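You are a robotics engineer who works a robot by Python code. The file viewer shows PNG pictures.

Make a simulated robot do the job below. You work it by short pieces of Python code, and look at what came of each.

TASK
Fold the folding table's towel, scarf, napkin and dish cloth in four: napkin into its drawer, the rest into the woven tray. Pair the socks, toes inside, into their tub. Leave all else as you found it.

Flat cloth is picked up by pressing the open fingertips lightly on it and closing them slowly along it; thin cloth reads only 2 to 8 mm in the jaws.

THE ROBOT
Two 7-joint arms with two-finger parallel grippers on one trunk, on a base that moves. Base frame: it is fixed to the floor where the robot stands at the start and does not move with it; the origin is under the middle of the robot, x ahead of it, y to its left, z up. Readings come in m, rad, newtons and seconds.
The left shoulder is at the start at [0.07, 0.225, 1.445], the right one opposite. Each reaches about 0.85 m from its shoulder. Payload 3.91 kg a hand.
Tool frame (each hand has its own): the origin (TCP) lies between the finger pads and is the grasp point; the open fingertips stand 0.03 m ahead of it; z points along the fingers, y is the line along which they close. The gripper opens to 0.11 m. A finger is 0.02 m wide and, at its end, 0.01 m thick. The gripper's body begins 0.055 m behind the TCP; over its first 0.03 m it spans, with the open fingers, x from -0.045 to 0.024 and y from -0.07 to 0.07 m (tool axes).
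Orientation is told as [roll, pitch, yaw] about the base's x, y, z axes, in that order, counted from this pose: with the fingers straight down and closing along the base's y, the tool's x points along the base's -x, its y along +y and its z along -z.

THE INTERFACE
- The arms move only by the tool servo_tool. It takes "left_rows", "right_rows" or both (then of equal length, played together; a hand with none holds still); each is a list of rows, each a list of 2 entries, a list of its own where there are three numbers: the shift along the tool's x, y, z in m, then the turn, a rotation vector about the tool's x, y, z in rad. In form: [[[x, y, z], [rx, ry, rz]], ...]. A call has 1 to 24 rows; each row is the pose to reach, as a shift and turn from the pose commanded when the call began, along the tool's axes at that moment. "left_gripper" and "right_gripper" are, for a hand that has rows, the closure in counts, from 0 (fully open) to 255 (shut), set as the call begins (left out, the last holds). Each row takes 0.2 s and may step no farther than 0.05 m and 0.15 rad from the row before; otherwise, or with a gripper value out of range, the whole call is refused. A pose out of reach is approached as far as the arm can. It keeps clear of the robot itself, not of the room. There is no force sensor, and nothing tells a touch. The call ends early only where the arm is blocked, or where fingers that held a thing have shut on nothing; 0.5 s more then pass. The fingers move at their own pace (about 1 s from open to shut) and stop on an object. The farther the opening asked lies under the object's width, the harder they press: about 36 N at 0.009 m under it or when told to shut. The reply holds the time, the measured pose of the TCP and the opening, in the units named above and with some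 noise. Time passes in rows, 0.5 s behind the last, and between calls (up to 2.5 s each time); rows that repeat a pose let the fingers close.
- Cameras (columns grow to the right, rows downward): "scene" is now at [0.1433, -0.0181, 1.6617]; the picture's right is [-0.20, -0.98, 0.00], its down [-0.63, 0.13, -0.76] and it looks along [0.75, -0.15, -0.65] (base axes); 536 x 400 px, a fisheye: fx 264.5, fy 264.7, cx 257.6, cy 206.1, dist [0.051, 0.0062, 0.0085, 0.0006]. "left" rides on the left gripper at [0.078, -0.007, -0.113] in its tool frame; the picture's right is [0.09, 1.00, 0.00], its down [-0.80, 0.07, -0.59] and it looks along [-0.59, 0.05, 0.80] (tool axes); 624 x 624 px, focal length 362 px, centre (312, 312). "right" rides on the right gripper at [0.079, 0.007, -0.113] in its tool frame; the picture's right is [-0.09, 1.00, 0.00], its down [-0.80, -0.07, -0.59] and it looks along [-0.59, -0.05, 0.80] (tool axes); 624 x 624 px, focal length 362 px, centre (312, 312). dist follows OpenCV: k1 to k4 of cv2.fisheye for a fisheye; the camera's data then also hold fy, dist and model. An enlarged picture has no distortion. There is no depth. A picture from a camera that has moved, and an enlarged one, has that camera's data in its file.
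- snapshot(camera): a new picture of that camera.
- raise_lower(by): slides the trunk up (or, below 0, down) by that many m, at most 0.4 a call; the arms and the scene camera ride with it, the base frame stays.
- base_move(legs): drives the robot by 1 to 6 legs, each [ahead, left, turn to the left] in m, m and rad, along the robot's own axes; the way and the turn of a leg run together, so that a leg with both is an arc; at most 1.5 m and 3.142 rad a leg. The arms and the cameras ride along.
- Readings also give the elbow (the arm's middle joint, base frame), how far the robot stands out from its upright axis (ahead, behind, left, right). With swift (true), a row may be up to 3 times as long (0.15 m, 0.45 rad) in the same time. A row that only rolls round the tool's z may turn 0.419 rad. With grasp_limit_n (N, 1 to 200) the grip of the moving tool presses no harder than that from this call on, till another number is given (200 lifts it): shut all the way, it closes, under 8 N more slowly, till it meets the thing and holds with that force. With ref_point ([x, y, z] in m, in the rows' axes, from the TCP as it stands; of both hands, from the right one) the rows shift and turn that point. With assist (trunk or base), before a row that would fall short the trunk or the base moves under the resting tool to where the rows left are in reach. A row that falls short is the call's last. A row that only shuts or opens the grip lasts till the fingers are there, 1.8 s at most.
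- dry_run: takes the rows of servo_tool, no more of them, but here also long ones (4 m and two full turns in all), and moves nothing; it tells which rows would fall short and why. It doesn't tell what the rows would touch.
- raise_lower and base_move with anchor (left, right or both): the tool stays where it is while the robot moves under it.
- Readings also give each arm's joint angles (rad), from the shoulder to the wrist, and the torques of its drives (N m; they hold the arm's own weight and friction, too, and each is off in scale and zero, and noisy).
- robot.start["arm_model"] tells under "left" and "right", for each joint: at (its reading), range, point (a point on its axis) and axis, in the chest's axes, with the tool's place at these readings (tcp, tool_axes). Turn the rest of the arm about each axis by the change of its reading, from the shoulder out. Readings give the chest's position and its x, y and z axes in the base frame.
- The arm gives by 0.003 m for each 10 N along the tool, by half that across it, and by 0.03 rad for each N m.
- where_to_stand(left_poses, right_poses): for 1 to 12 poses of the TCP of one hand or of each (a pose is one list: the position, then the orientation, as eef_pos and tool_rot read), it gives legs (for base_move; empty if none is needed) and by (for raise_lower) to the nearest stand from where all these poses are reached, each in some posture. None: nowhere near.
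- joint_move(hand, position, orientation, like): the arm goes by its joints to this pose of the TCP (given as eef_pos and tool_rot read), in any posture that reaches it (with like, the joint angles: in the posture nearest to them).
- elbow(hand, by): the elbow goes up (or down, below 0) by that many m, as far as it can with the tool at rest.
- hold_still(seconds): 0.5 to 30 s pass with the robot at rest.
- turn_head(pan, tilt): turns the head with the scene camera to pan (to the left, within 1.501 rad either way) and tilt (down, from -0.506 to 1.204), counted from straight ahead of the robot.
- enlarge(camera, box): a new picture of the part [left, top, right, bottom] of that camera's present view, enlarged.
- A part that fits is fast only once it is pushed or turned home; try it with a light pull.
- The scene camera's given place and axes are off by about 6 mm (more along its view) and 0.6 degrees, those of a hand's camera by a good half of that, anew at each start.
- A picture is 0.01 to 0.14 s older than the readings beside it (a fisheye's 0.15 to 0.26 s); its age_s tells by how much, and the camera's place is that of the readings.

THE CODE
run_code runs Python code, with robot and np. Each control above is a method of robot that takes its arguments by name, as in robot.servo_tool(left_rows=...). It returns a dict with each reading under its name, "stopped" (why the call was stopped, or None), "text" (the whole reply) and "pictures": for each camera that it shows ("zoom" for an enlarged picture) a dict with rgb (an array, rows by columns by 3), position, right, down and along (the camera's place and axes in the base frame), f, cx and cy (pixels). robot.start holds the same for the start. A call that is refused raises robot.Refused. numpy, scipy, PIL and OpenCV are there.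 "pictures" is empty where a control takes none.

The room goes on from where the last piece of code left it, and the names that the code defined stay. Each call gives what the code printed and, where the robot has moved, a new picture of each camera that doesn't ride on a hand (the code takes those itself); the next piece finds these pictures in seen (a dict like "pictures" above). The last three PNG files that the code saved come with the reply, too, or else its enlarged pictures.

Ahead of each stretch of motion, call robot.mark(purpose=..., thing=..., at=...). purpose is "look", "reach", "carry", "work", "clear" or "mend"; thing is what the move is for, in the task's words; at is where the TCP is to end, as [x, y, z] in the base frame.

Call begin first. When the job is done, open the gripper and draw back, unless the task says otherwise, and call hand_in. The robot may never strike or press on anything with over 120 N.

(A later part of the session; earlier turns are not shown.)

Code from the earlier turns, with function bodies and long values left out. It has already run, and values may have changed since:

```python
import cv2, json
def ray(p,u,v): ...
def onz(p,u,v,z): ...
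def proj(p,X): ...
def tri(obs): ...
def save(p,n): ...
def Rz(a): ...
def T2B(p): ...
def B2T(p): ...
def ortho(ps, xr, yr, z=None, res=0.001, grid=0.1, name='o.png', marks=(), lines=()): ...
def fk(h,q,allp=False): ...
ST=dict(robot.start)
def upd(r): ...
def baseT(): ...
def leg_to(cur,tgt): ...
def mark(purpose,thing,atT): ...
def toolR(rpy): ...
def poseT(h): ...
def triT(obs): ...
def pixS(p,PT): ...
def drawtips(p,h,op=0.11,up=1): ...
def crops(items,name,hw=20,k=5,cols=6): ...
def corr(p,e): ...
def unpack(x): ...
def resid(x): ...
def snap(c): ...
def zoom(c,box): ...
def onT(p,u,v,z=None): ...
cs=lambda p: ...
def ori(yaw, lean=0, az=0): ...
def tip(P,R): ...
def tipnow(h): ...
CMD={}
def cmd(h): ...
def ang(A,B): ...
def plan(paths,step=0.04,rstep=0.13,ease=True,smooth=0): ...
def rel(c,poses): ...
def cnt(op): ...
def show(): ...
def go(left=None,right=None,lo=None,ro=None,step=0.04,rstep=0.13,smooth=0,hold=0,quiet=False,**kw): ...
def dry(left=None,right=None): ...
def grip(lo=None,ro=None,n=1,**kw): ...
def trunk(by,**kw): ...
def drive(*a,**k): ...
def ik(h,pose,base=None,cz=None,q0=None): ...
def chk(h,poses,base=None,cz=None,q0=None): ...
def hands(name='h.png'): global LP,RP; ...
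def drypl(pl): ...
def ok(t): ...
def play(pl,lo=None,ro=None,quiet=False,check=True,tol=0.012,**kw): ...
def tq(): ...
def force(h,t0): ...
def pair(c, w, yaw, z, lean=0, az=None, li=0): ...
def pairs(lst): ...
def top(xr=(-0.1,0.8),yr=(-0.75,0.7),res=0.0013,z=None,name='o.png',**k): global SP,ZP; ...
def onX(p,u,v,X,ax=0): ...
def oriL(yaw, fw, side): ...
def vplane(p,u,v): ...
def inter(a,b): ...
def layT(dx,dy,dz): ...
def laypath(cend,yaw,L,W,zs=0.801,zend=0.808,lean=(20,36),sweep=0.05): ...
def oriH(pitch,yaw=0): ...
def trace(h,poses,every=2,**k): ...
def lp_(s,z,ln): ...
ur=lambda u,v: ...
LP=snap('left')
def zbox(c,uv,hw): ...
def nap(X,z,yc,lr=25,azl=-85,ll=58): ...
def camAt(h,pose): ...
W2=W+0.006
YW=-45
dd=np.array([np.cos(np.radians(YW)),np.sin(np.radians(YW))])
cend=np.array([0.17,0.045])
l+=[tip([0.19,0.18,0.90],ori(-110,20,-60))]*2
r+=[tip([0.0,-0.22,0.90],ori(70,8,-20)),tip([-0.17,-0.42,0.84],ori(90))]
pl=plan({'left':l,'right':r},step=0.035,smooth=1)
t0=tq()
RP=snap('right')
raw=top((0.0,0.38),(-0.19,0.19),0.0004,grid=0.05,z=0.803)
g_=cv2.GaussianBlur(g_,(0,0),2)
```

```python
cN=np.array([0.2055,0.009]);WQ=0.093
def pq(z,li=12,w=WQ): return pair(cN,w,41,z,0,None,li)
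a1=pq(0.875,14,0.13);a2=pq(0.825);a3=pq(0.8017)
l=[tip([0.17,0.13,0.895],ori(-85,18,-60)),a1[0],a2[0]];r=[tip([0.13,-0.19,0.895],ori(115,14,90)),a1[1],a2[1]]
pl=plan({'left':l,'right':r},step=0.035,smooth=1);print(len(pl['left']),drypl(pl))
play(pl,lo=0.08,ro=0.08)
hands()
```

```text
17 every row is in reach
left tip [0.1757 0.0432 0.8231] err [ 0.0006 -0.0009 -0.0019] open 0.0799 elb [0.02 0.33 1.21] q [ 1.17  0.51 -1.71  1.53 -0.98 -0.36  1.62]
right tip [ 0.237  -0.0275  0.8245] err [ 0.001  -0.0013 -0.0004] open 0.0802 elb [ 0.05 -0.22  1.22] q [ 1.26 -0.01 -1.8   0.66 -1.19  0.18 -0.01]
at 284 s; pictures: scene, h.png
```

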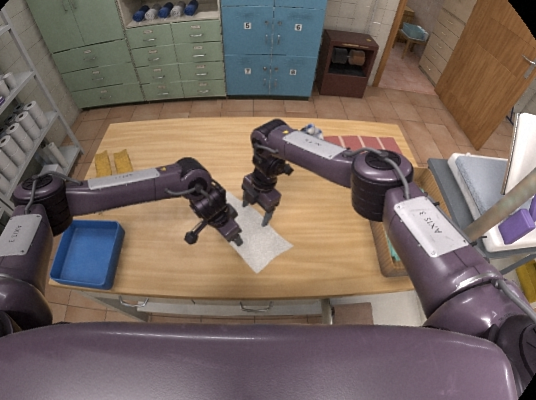

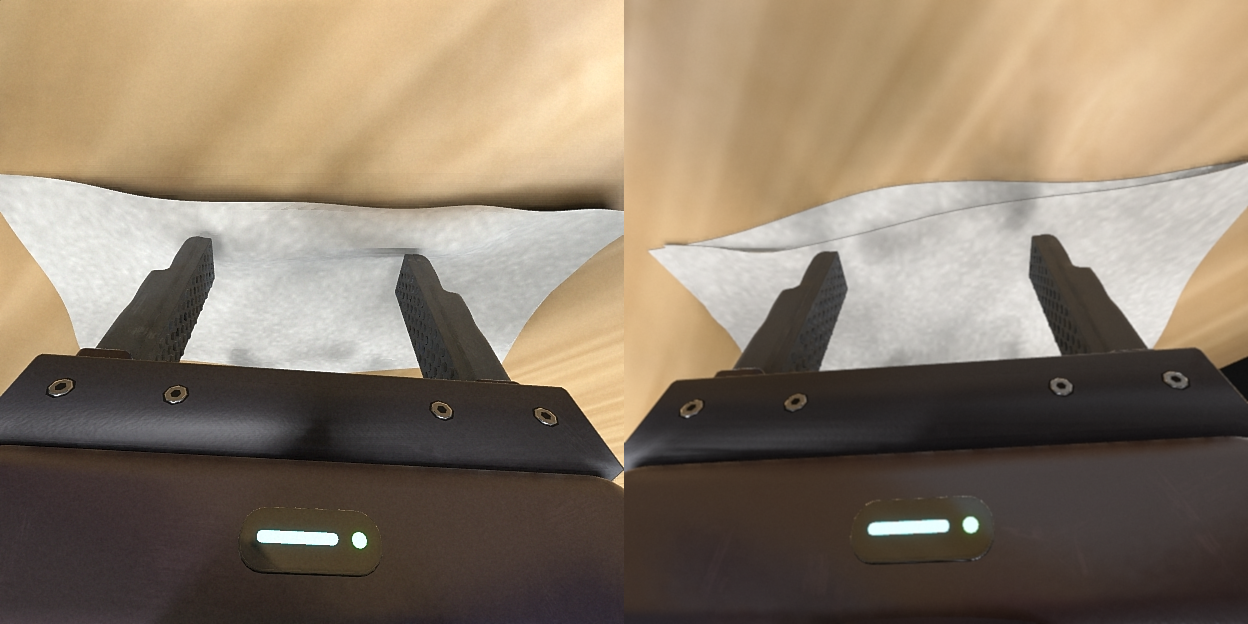

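```python
t0=tq();go(a3[0],a3[1],step=0.01);print(force('left',t0),force('right',t0));hands()
```

```text
left tip [0.1765 0.0432 0.8039] err [ 0.0014 -0.0009  0.0022] open 0.0799 elb [0.02 0.33 1.21] q [ 1.15  0.48 -1.75  1.47 -0.93 -0.35  1.59]
right tip [ 0.2366 -0.0273  0.8041] err [ 0.0007 -0.0011  0.0024] open 0.0703 elb [ 0.04 -0.2   1.21] q [ 1.22 -0.1  -1.86  0.49 -1.16  0.25 -0.07]
[-1.   0.8  8.2] [-1.8 -0.7 10.7]
at 286 s; pictures: scene, h.png
```

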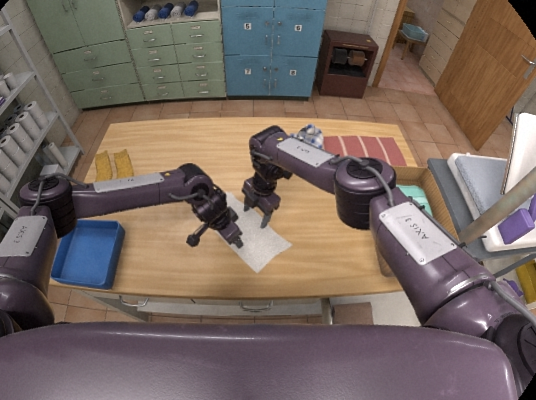

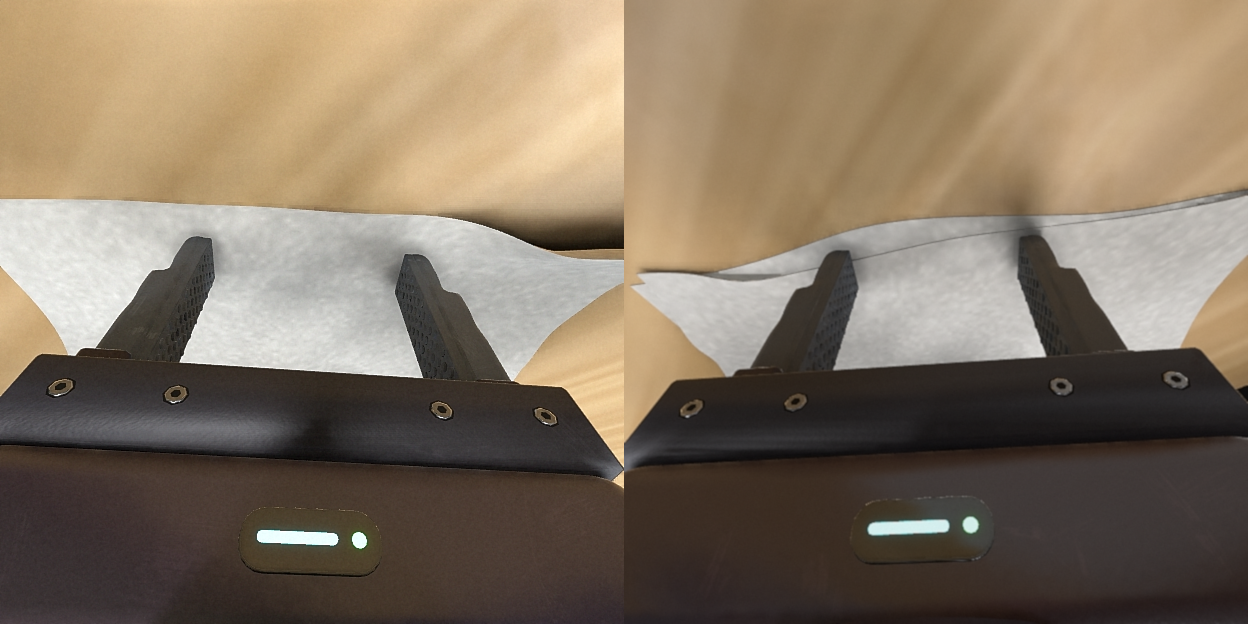

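```python
mark('work','napkin',[0.236,-0.026,0.83])
grip(0,0,grasp_limit_n=7.8);grip(0,0,grasp_limit_n=22)
hands();_=top((0.0,0.38),(-0.19,0.19),0.0005,grid=0.05,z=0.803)
```

```text
left tip [0.1776 0.0429 0.8039] err [ 0.0024 -0.0011  0.0022] open 0.011 elb [0.02 0.33 1.2 ] q [ 1.14  0.49 -1.74  1.47 -0.92 -0.35  1.58]
right tip [ 0.2364 -0.0275  0.8041] err [ 0.0004 -0.0013  0.0025] open 0.0187 elb [ 0.04 -0.2   1.21] q [ 1.22 -0.09 -1.84  0.52 -1.16  0.22 -0.07]
left tip [0.1763 0.0416 0.8039] err [ 0.0011 -0.0025  0.0022] open 0.0019 elb [0.02 0.33 1.2 ] q [ 1.14  0.48 -1.74  1.47 -0.93 -0.35  1.59]
right tip [ 0.2362 -0.0272  0.8047] err [ 0.0003 -0.001   0.003 ] open 0.0156 elb [ 0.04 -0.2   1.21] q [ 1.22 -0.1  -1.84  0.49 -1.17  0.24 -0.08]
at 293 s; pictures: scene, h.png, o.png
```

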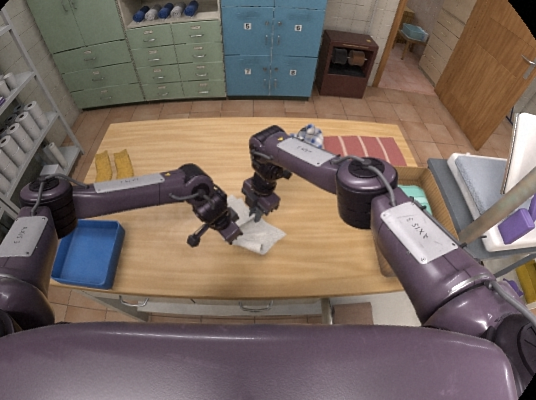

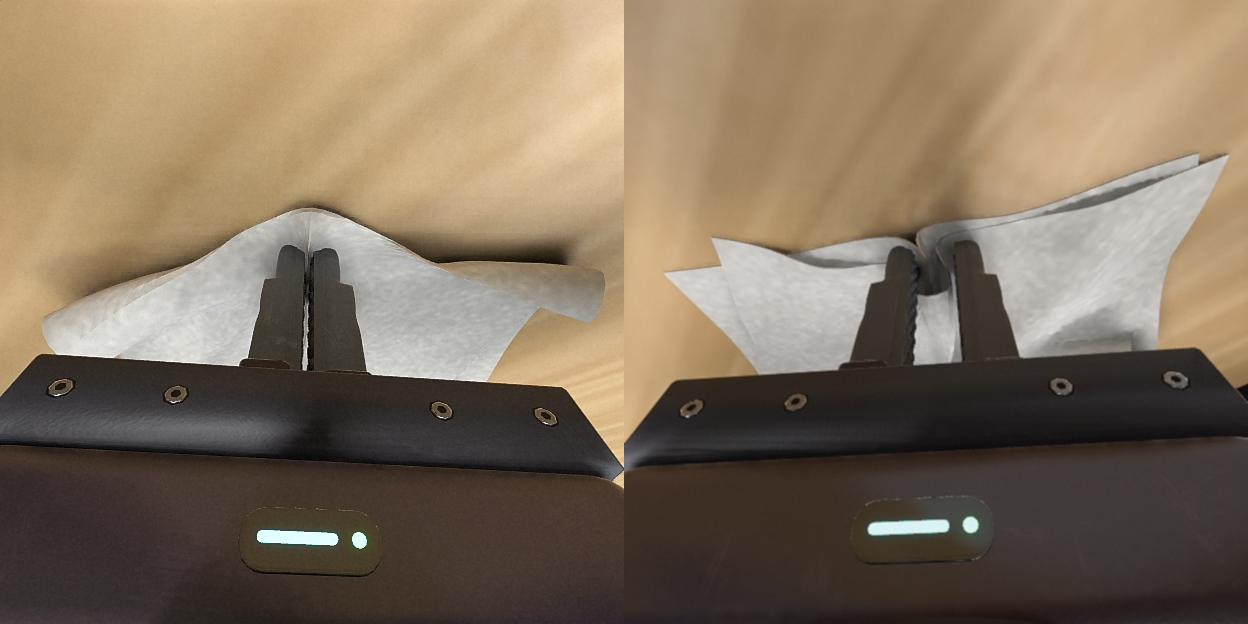

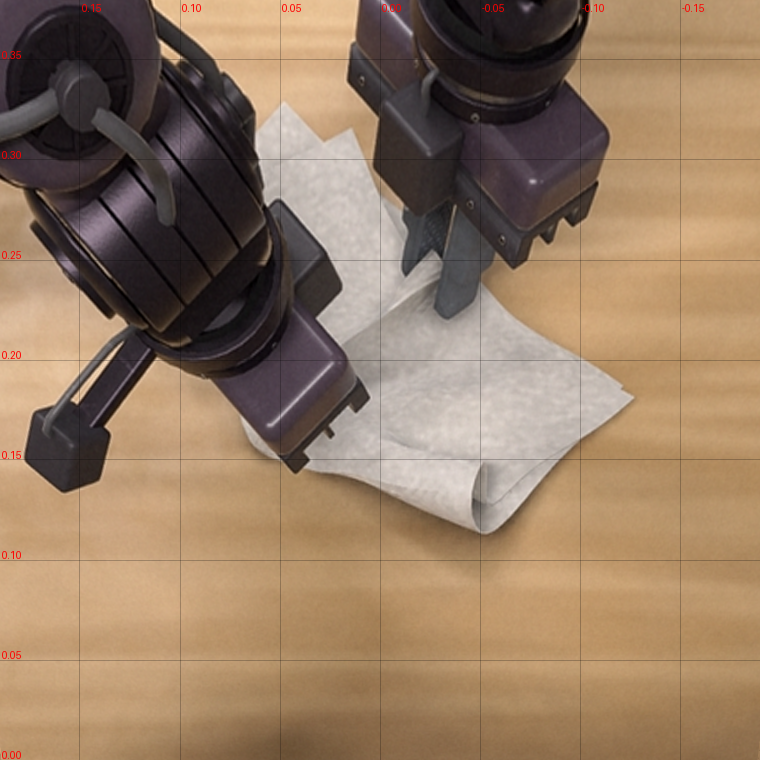

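```python
mark('mend','napkin',[0.168,0.052,0.83])
grip(0.075,0,grasp_limit_n=30)
hands();_=top((0.0,0.38),(-0.19,0.19),0.0005,grid=0.05,z=0.803)
```

```text
left tip [0.1763 0.0416 0.8039] err [ 0.0012 -0.0023  0.0022] open 0.0751 elb [0.02 0.33 1.2 ] q [ 1.14  0.48 -1.74  1.47 -0.93 -0.35  1.58]
right tip [ 0.2372 -0.0251  0.806 ] err [0.0013 0.0008 0.0043] open 0.0031 elb [ 0.04 -0.2   1.21] q [ 1.22 -0.1  -1.84  0.48 -1.17  0.25 -0.08]
at 294 s; pictures: scene, h.png, o.png
```

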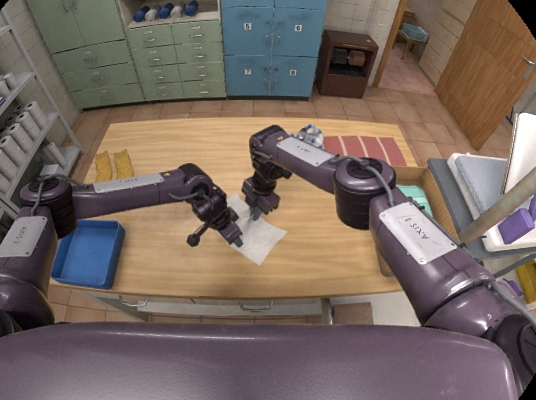

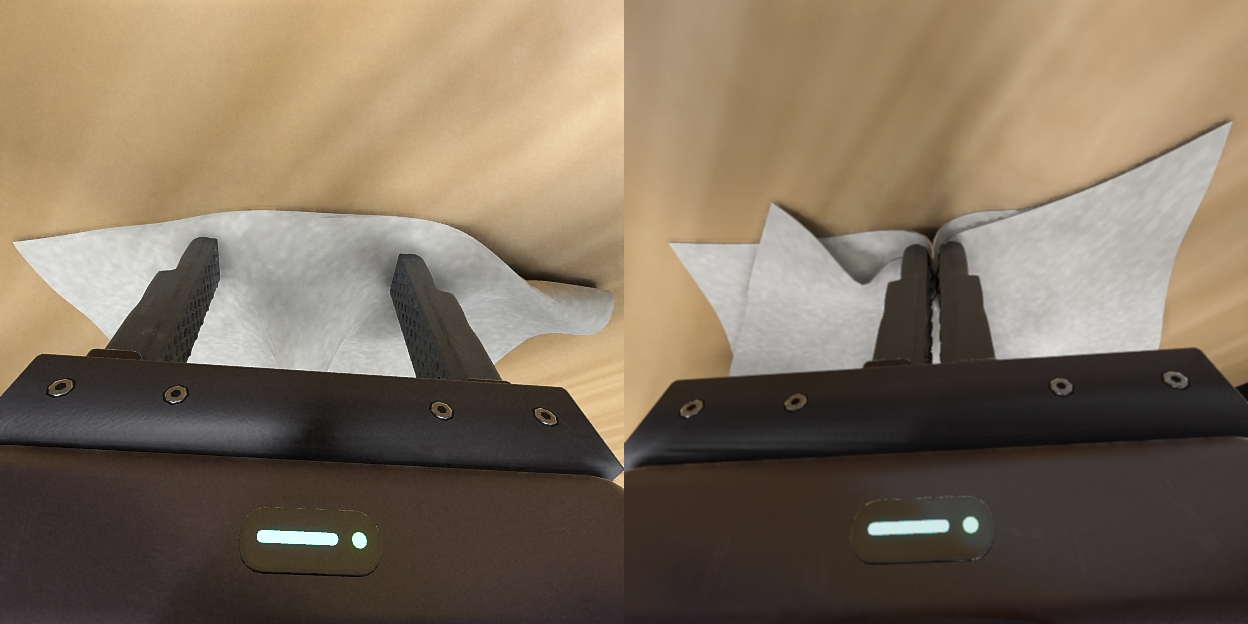

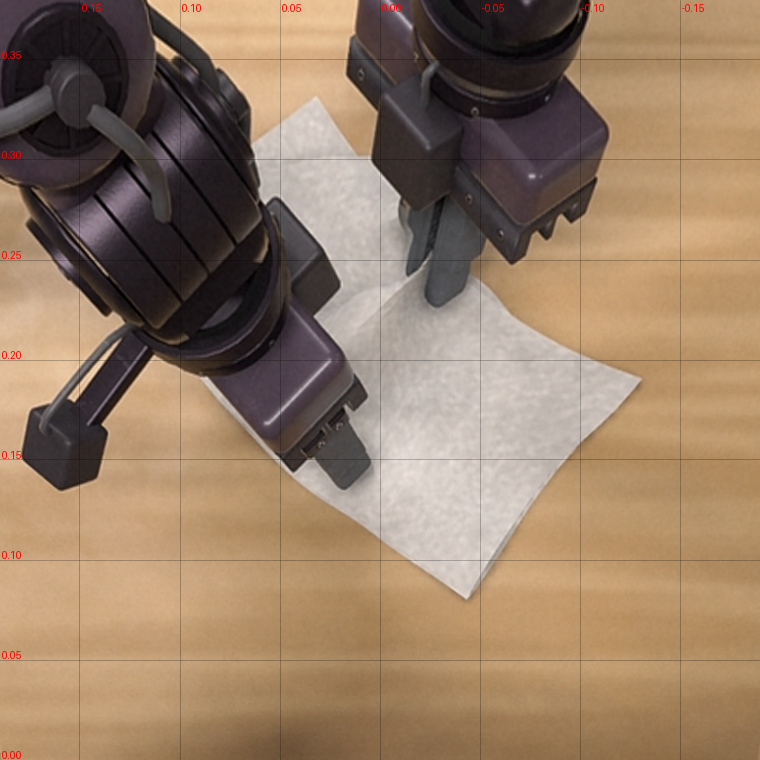

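```python
dn=np.array([-0.656,0.755])
PLq=cN+dn*(WQ/2+0.006)
go(left=[tip([*(cN+dn*WQ/2),0.82],a3[0][1]),tip([*PLq,0.845],a3[0][1])],right=[tip([*(cN-dn*WQ/2),0.815],a3[1][1]),tip([*(cN-dn*(WQ/2+0.002)),0.845],a3[1][1])],step=0.012)
hands();_=top((0.0,0.38),(-0.19,0.19),0.0005,grid=0.05,z=0.803)
```

```text
left tip [0.1716 0.0475 0.8428] err [ 0.0006 -0.0011 -0.0022] open 0.0756 elb [0.02 0.34 1.22] q [ 1.21  0.54 -1.71  1.6  -1.02 -0.34  1.66]
right tip [ 0.2382 -0.0293  0.8443] err [ 0.0009 -0.0016 -0.0007] open 0.0031 elb [ 0.05 -0.23  1.23] q [ 1.28  0.02 -1.75  0.72 -1.23  0.16  0.  ]
at 297 s; pictures: scene, h.png, o.png
```

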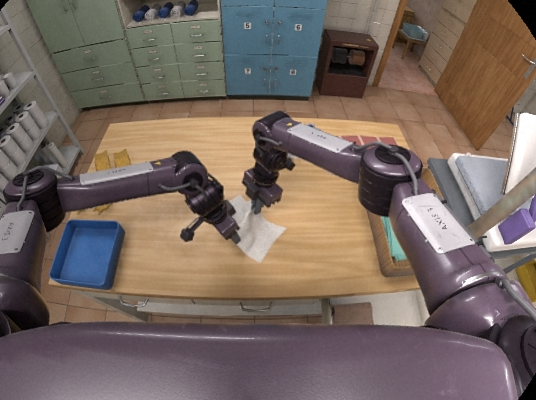

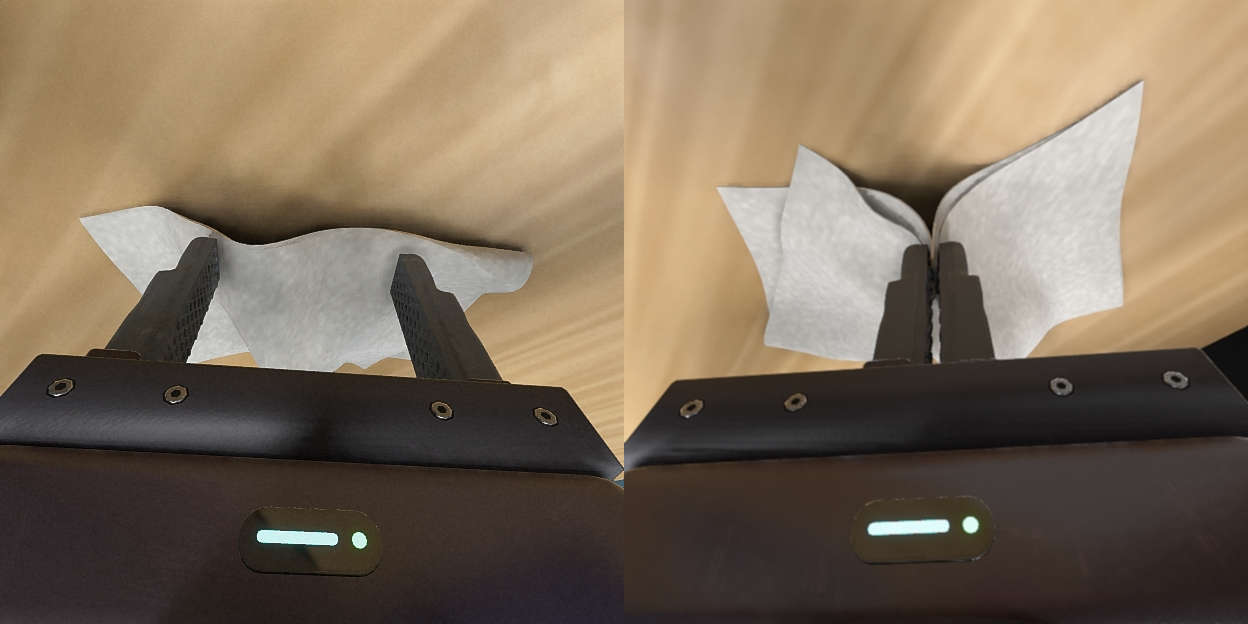

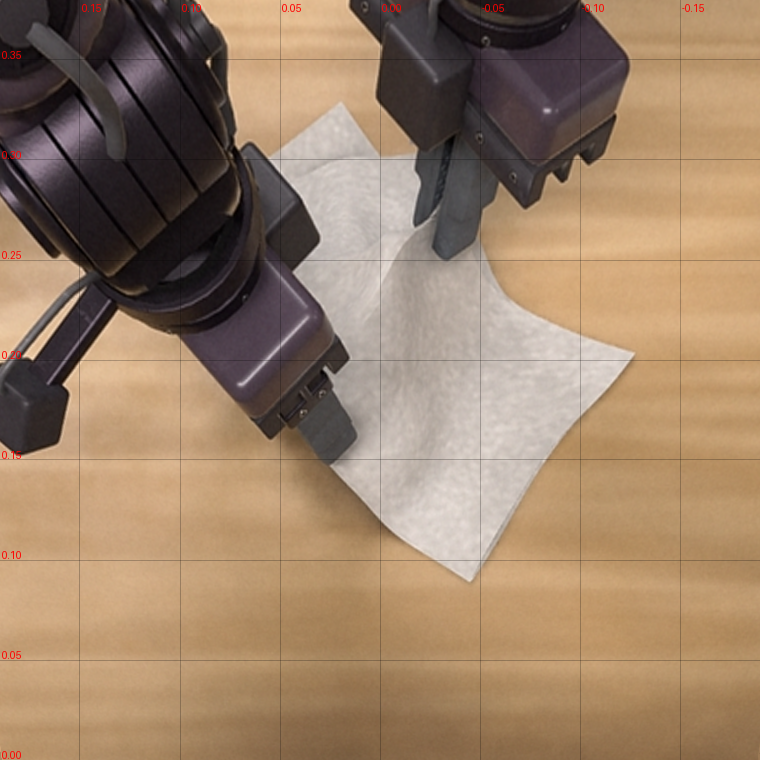

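```python
pts=[(80,218,0.803),(150,206,0.803),(205,228,0.815),(262,245,0.825),(320,231,0.815),(370,228,0.808),(440,240,0.808),(490,250,0.81),(530,252,0.81)]
Pw=np.array([onT(LP,u,v,z) for u,v,z in pts]);s=np.r_[0,np.cumsum(np.linalg.norm(np.diff(Pw,axis=0),axis=1))]
print(np.c_[Pw,s])
a=zoom('left',[60,80,560,580]);save(a,'z.png')
```

```text
[[ 0.0892 -0.0419  0.803   0.    ]
 [ 0.1114 -0.008   0.803   0.0405]
 [ 0.1353  0.0103  0.815   0.073 ]
 [ 0.1573  0.0297  0.825   0.1039]
 [ 0.1757  0.0506  0.815   0.1335]
 [ 0.1956  0.0671  0.808   0.1603]
 [ 0.2268  0.0892  0.808   0.1985]
 [ 0.2491  0.1055  0.81    0.2262]
 [ 0.2647  0.1202  0.81    0.2477]]
at 297 s; pictures: z.png
```

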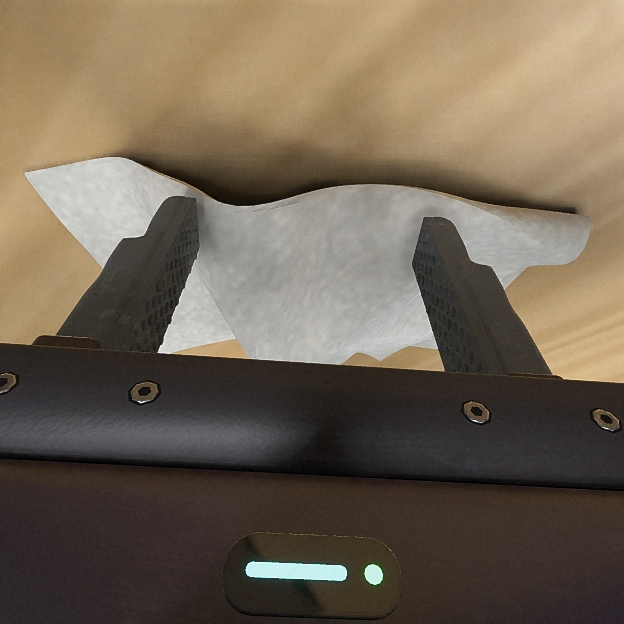

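```python
PLq=np.array([0.1745,0.0465])-dn*0.010;print(PLq)
RLq=pair(cN,WQ,41,0.8,0,None,9)[0][1]
go(left=[tip([*PLq,0.825],RLq),tip([*PLq,0.8015],RLq)],right=[tip([*(cN-dn*(WQ/2+0.004)),0.838],a3[1][1]),tip([*(cN-dn*(WQ/2+0.006)),0.83],a3[1][1])],lo=0.07,step=0.012)
LP=snap('left');save(LP,'a.png')
```

```text
[0.1811 0.0389]
left tip [0.1813 0.0375 0.8032] err [ 0.0002 -0.0014  0.0017] open 0.0694 elb [0.02 0.31 1.2 ] q [ 1.16  0.42 -1.74  1.39 -1.   -0.32  1.61]
right tip [ 0.24   -0.032   0.8291] err [ 0.0001 -0.0012 -0.0009] open 0.0031 elb [ 0.05 -0.22  1.23] q [ 1.26 -0.02 -1.78  0.63 -1.21  0.18 -0.04]
at 298 s; pictures: scene, a.png
```

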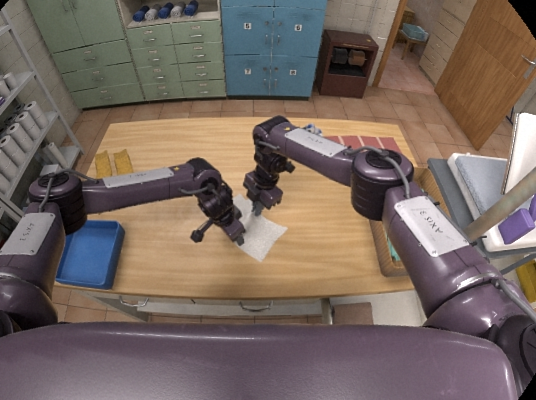

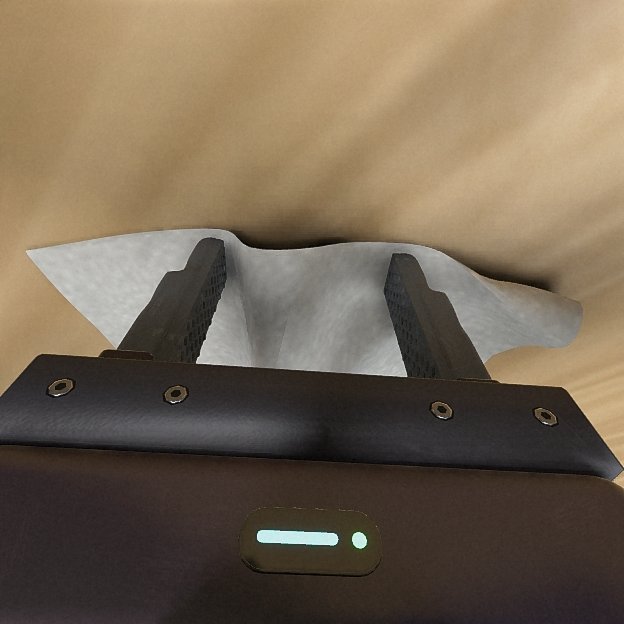

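```python
mark('work','napkin',[*PLq,0.96])
grip(lo=0,grasp_limit_n=22)
LP=snap('left');save(LP,'a.png')
if ST['left_opening']>0.0025:
    WQ2=0.096;cq=np.array([0.2105,0.004])
    l,r=pairs([(cq,WQ2,41,0.845,0,None,12),(cq,WQ2,41,0.93,0,None,12)])
    go(l,r,step=0.018)
    hands()
```

```text
left tip [0.1833 0.0369 0.8035] err [ 0.002  -0.0021  0.002 ] open 0.0026 elb [0.02 0.31 1.2 ] q [ 1.16  0.41 -1.74  1.39 -1.   -0.33  1.61]
right tip [ 0.2403 -0.0321  0.8292] err [ 0.0005 -0.0014 -0.0008] open 0.0031 elb [ 0.05 -0.22  1.23] q [ 1.26 -0.01 -1.78  0.64 -1.21  0.18 -0.04]
left tip [0.1807 0.038  0.9265] err [ 0.0017 -0.0023 -0.0034] open 0.0029 elb [0.03 0.34 1.26] q [ 1.34  0.55 -1.61  1.7  -1.23 -0.28  1.8 ]
right tip [ 0.2404 -0.0318  0.9312] err [-0.0014  0.0002  0.0012] open 0.0031 elb [ 0.07 -0.26  1.3 ] q [ 1.51  0.13 -1.84  1.   -1.26  0.3   0.19]
at 304 s; pictures: scene, a.png, h.png
```

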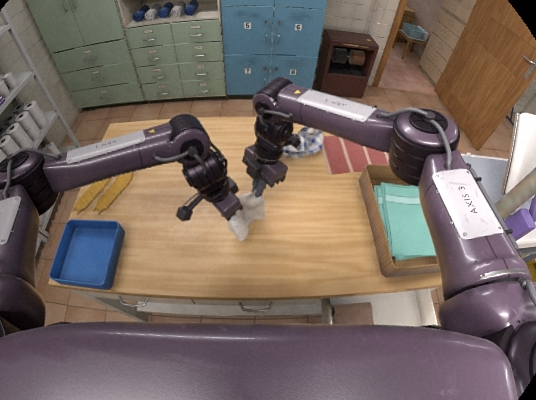

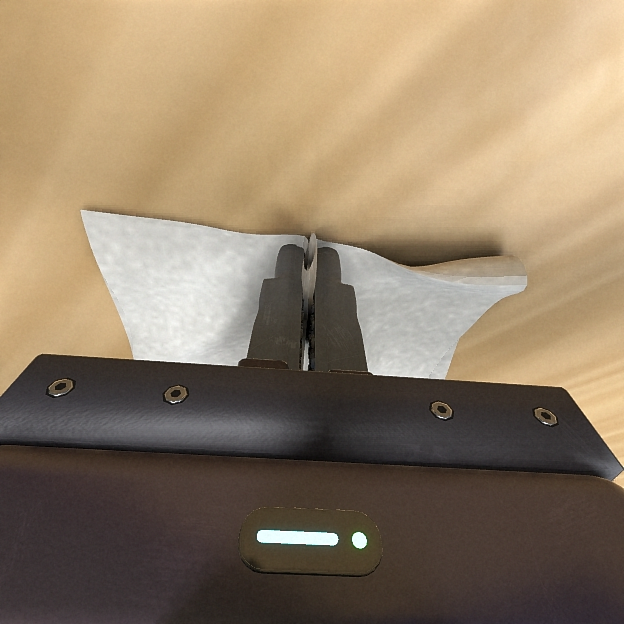

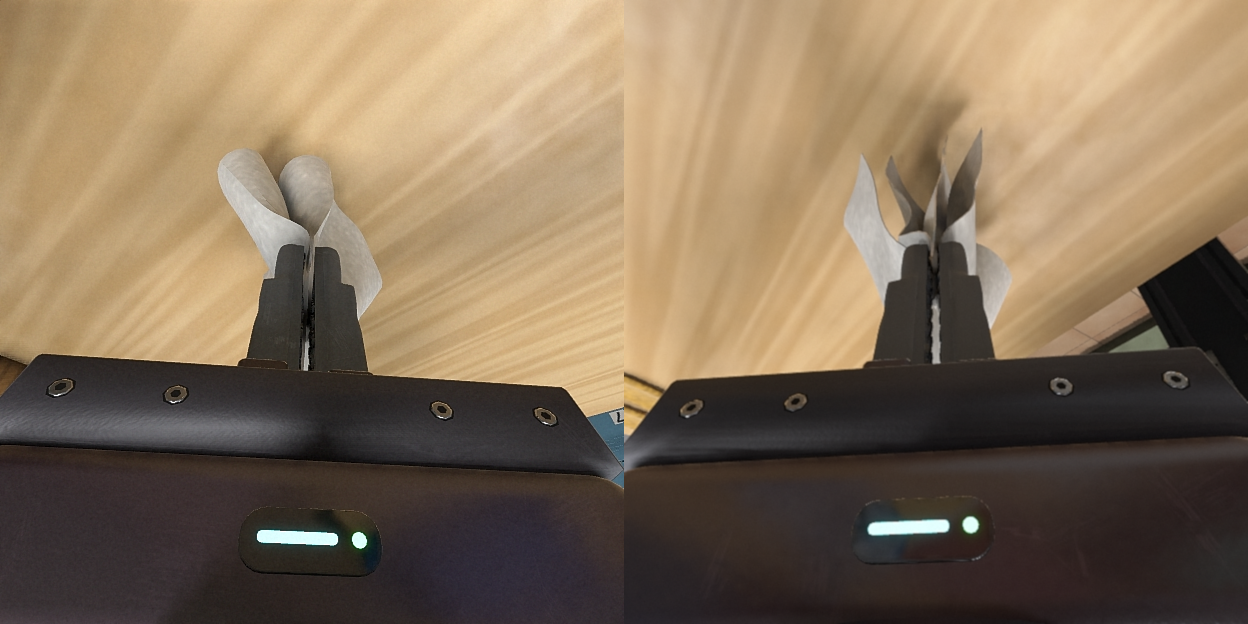

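```python
BD=np.array([-0.60,-0.46]);WQ2=0.092;YD=-0.503
def drw(off=(0,0,0)):
    prof=[(-0.295,0.845,0),(-0.265,0.815,-5),(-0.225,0.783,-12),(-0.192,0.735,-18),(-0.18,0.685,-20),(-0.15,0.665,-20),(-0.112,0.659,-20)]
    return pairs([((X+off[0],YD+off[1]),WQ2,0,z+off[2],ln,None,12) for X,z,ln in prof])
b=baseT()
for dz in(0.10,0.14):
    l,r=drw((b[0]-BD[0],b[1]-BD[1],dz))
    l0,r0=pairs([((0.12,-0.03),WQ2,15,0.95,0,None,12)])
    print(dz,drypl(plan({'left':l0+l,'right':r0+r},step=0.03)))
```

```text
0.1 every row is in reach
0.14 every row is in reach
at 305 s; pictures: scene
```

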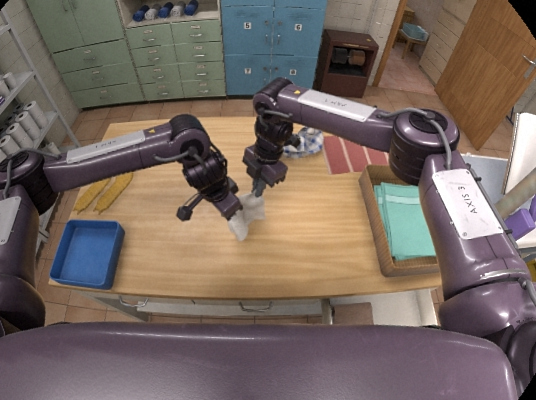

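```python
mark('carry','napkin',[-0.12,-0.55,0.69])
l,r=drw((b[0]-BD[0],b[1]-BD[1],0.10))
go(l0+l[:1],r0+r[:1],step=0.03,smooth=1)
drive([BD[0],BD[1],0])
trunk(-0.10);show();hands()
SP=snap('scene');Z=zbox('scene',pixS(SP,[-0.18,YD,0.72]),75);save(Z,'z.png')
```

```text
left tip [ 0.0036 -0.0198  0.942 ] err [-0.0001 -0.0028 -0.0029] open 0.0029 elb [0.04 0.32 1.27] q [ 1.4   0.46 -1.74  2.14 -1.23 -0.29  1.62]
right tip [ 0.003  -0.1117  0.9452] err [-0.0007 -0.0026  0.0002] open 0.0031 elb [-0.02 -0.46  1.28] q [ 1.4   0.84 -1.76  2.3  -1.19 -0.27  1.39]
legs [[-0.299 -0.44  -0.001]] base [-0.6004 -0.4559 -0.0125]
chest z 1.2214
left tip [-0.2944 -0.4589  0.8428] err [0. 0. 0.] open 0.0029 elb [-0.26 -0.12  1.17] q [ 1.4   0.46 -1.74  2.14 -1.23 -0.28  1.62]
right tip [-0.296  -0.5498  0.8466] err [0. 0. 0.] open 0.0031 elb [-0.32 -0.89  1.18] q [ 1.4   0.84 -1.76  2.31 -1.19 -0.26  1.39]
at 313 s; pictures: scene, h.png, z.png
```

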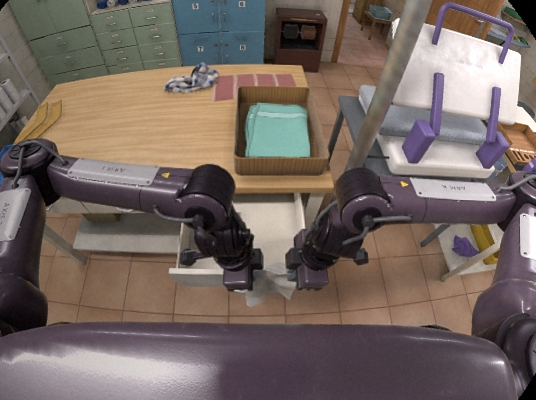

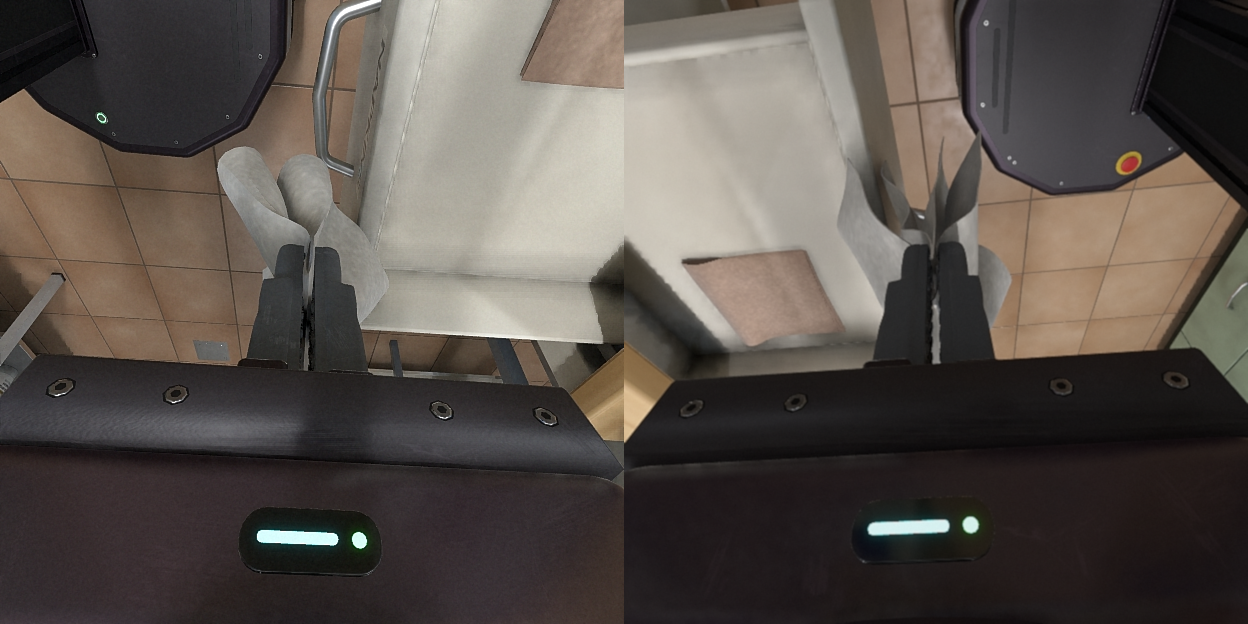

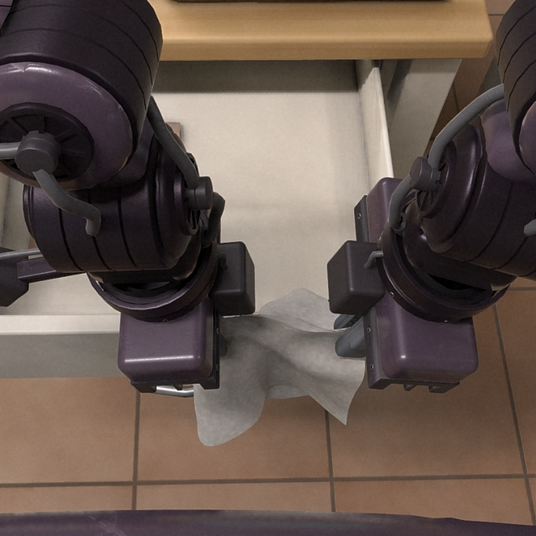

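```python
l,r=drw()
l0,r0=pairs([((-0.315,YD),WQ2,0,0.825,0,None,12),((-0.285,YD),WQ2,0,0.808,-3,None,12)])
go(l0+l[2:],r0+r[2:],step=0.016,smooth=1)
hands()
SP=snap('scene');Z=zbox('scene',pixS(SP,[-0.16,YD,0.66]),45);save(Z,'z.png')
```

```text
left tip [-0.114  -0.4578  0.6655] err [-0.0016 -0.0008  0.0063] open 0.0034 elb [-0.28 -0.33  1.08] q [ 1.12 -0.27 -2.45  0.26 -0.92  0.93  0.93]
right tip [-0.1107 -0.5479  0.6668] err [0.0014 0.0007 0.0077] open 0.0029 elb [-0.26 -0.66  1.09] q [ 1.16 -0.03 -2.12  0.4  -1.14  0.66  0.58]
at 318 s; pictures: scene, h.png, z.png
```

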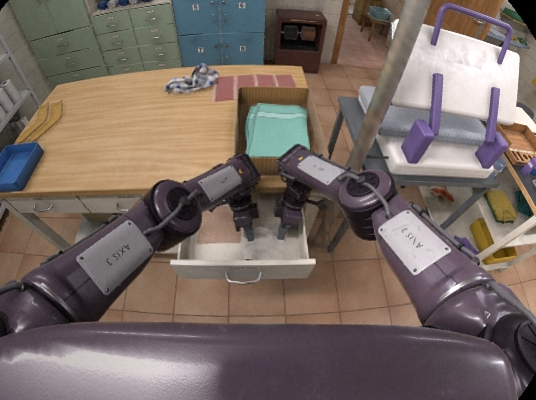

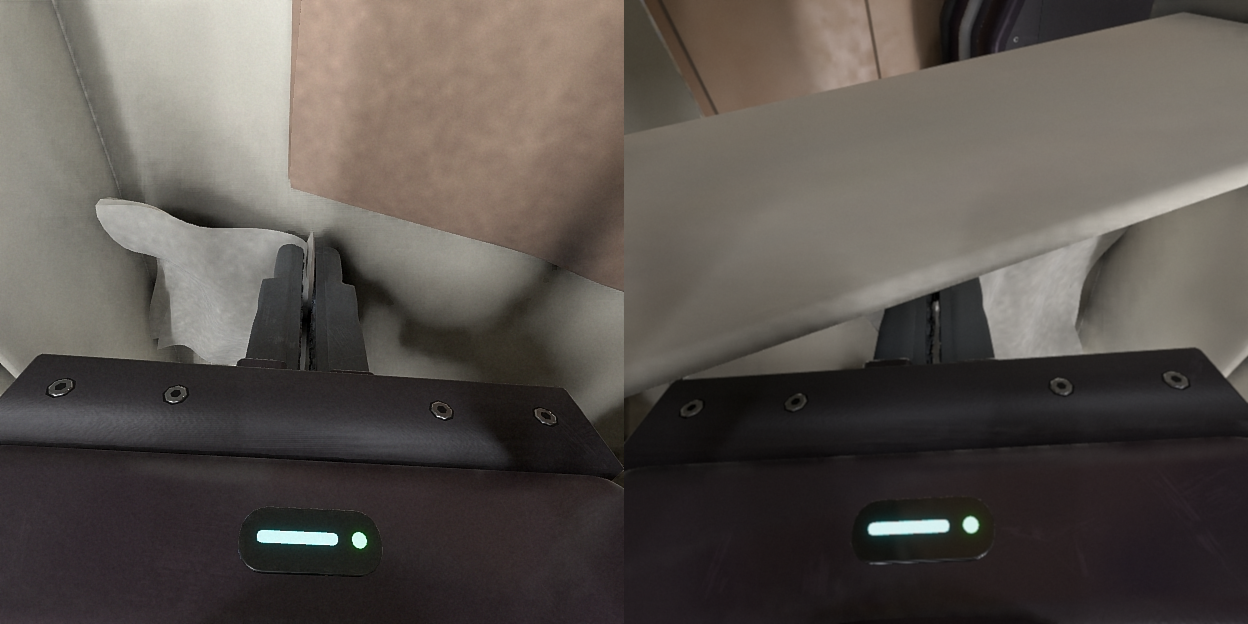

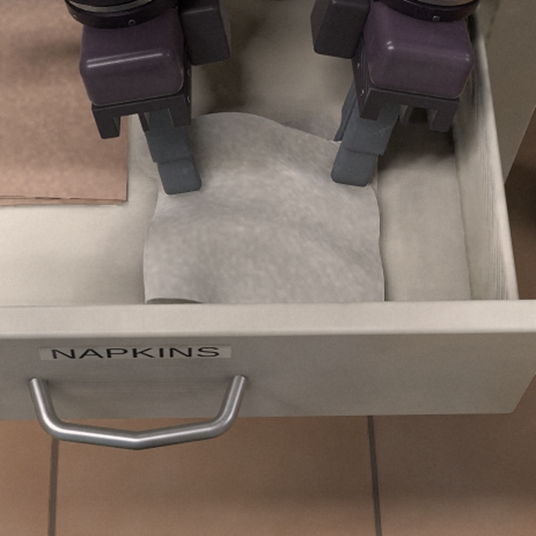

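```python
print(onT(Z,300,303,0.76),onT(Z,300,335,0.76),onT(Z,143,250,0.665),onT(Z,383,260,0.665),onT(Z,127,200,0.665))
l,r=pairs([((-0.108,YD),WQ2,0,0.671,-17,None,12),((-0.08,YD),0.098,0,0.670,-5,None,12)])
go(l,r,step=0.012,rstep=0.08)
hands()
SP=snap('scene');Z=zbox('scene',pixS(SP,[-0.16,YD,0.66]),45);save(Z,'z.png')
```

```text
[-0.2243 -0.5133  0.76  ] [-0.2398 -0.5127  0.76  ] [-0.1571 -0.4363  0.665 ] [-0.1633 -0.5663  0.665 ] [-0.1275 -0.427   0.665 ]
left tip [-0.0801 -0.4573  0.6705] err [ 0.0001 -0.0031  0.0005] open 0.0031 elb [-0.25 -0.24  1.1 ] q [ 1.18  0.05 -1.88  0.76 -0.98  0.17  0.78]
right tip [-0.0791 -0.5504  0.6707] err [0.001  0.0013 0.0007] open 0.0029 elb [-0.26 -0.75  1.11] q [ 1.19  0.28 -1.85  0.92 -0.98  0.15  0.68]
at 320 s; pictures: scene, h.png, z.png
```

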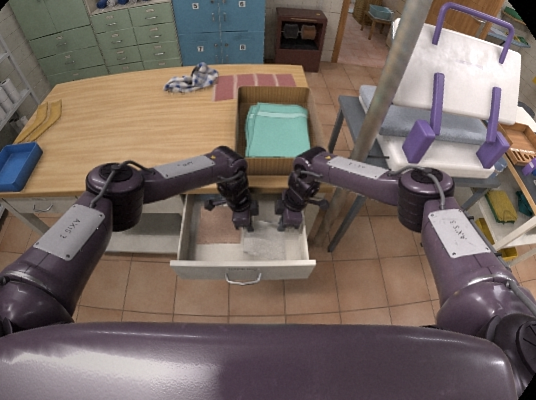

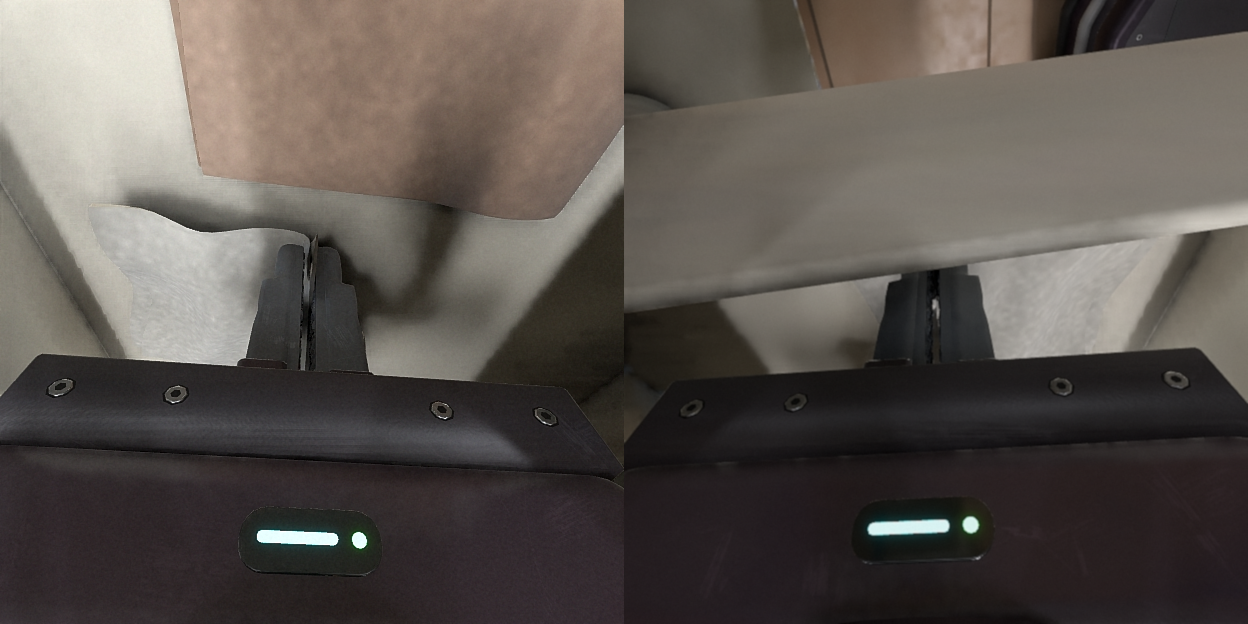

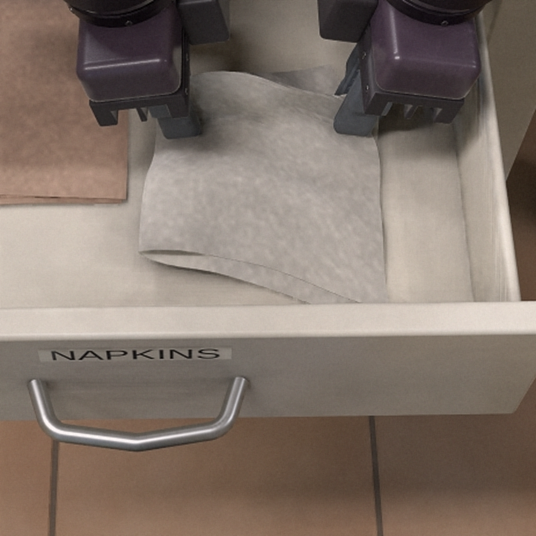

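```python
Z=zbox('scene',pixS(SP,[-0.09,YD-0.01,0.67]),22);save(Z,'z.png')
a=zbox('right',[300,310],90);save(a,'a.png')
a=zbox('left',[220,290],140);save(a,'h.png')
```

```text
at 320 s; pictures: z.png, a.png, h.png
```

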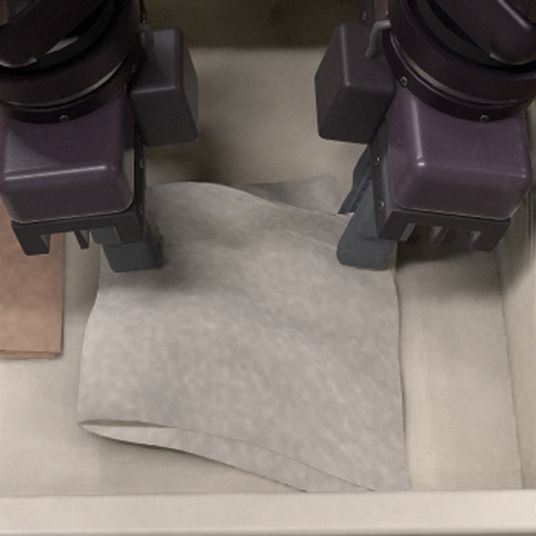

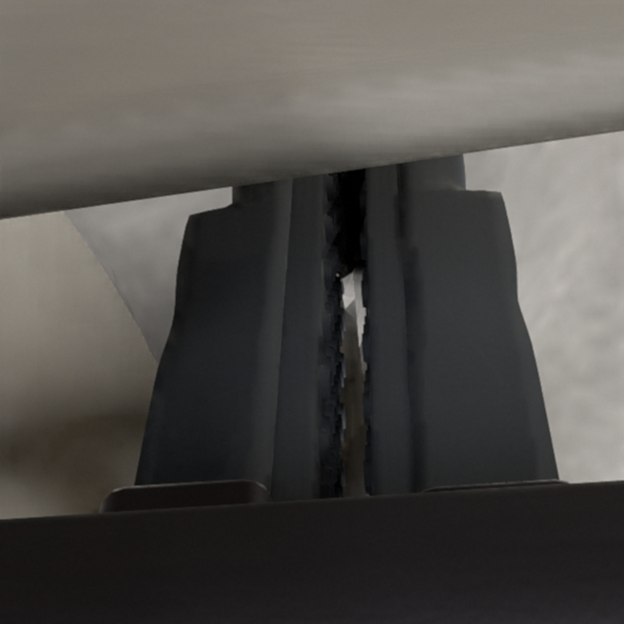

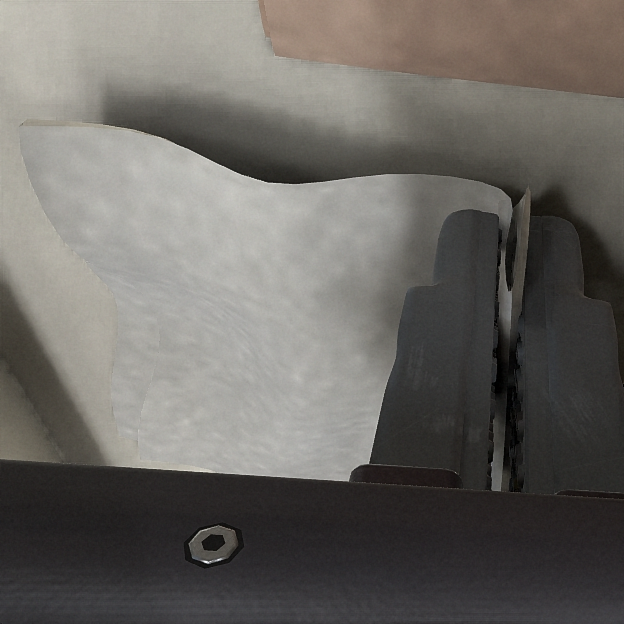

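```python
mark('mend','napkin',[-0.10,-0.55,0.76])
l,r=pairs([((-0.095,YD),0.096,0,0.70,-5,None,12),((-0.115,YD),0.096,0,0.735,-5,None,12)])
go(l,r,step=0.012,rstep=0.08)
hands()
SP=snap('scene');Z=zbox('scene',pixS(SP,[-0.14,YD,0.69]),32);save(Z,'z.png')
```

```text
left tip [-0.1147 -0.4561  0.733 ] err [ 0.0004 -0.001  -0.002 ] open 0.0029 elb [-0.25 -0.18  1.13] q [ 1.26  0.25 -1.77  1.21 -1.08  0.01  0.95]
right tip [-0.1146 -0.5498  0.7341] err [ 0.0004  0.001  -0.0009] open 0.0029 elb [-0.27 -0.81  1.14] q [ 1.26  0.48 -1.77  1.34 -1.08  0.02  0.83]
at 322 s; pictures: scene, h.png, z.png
```

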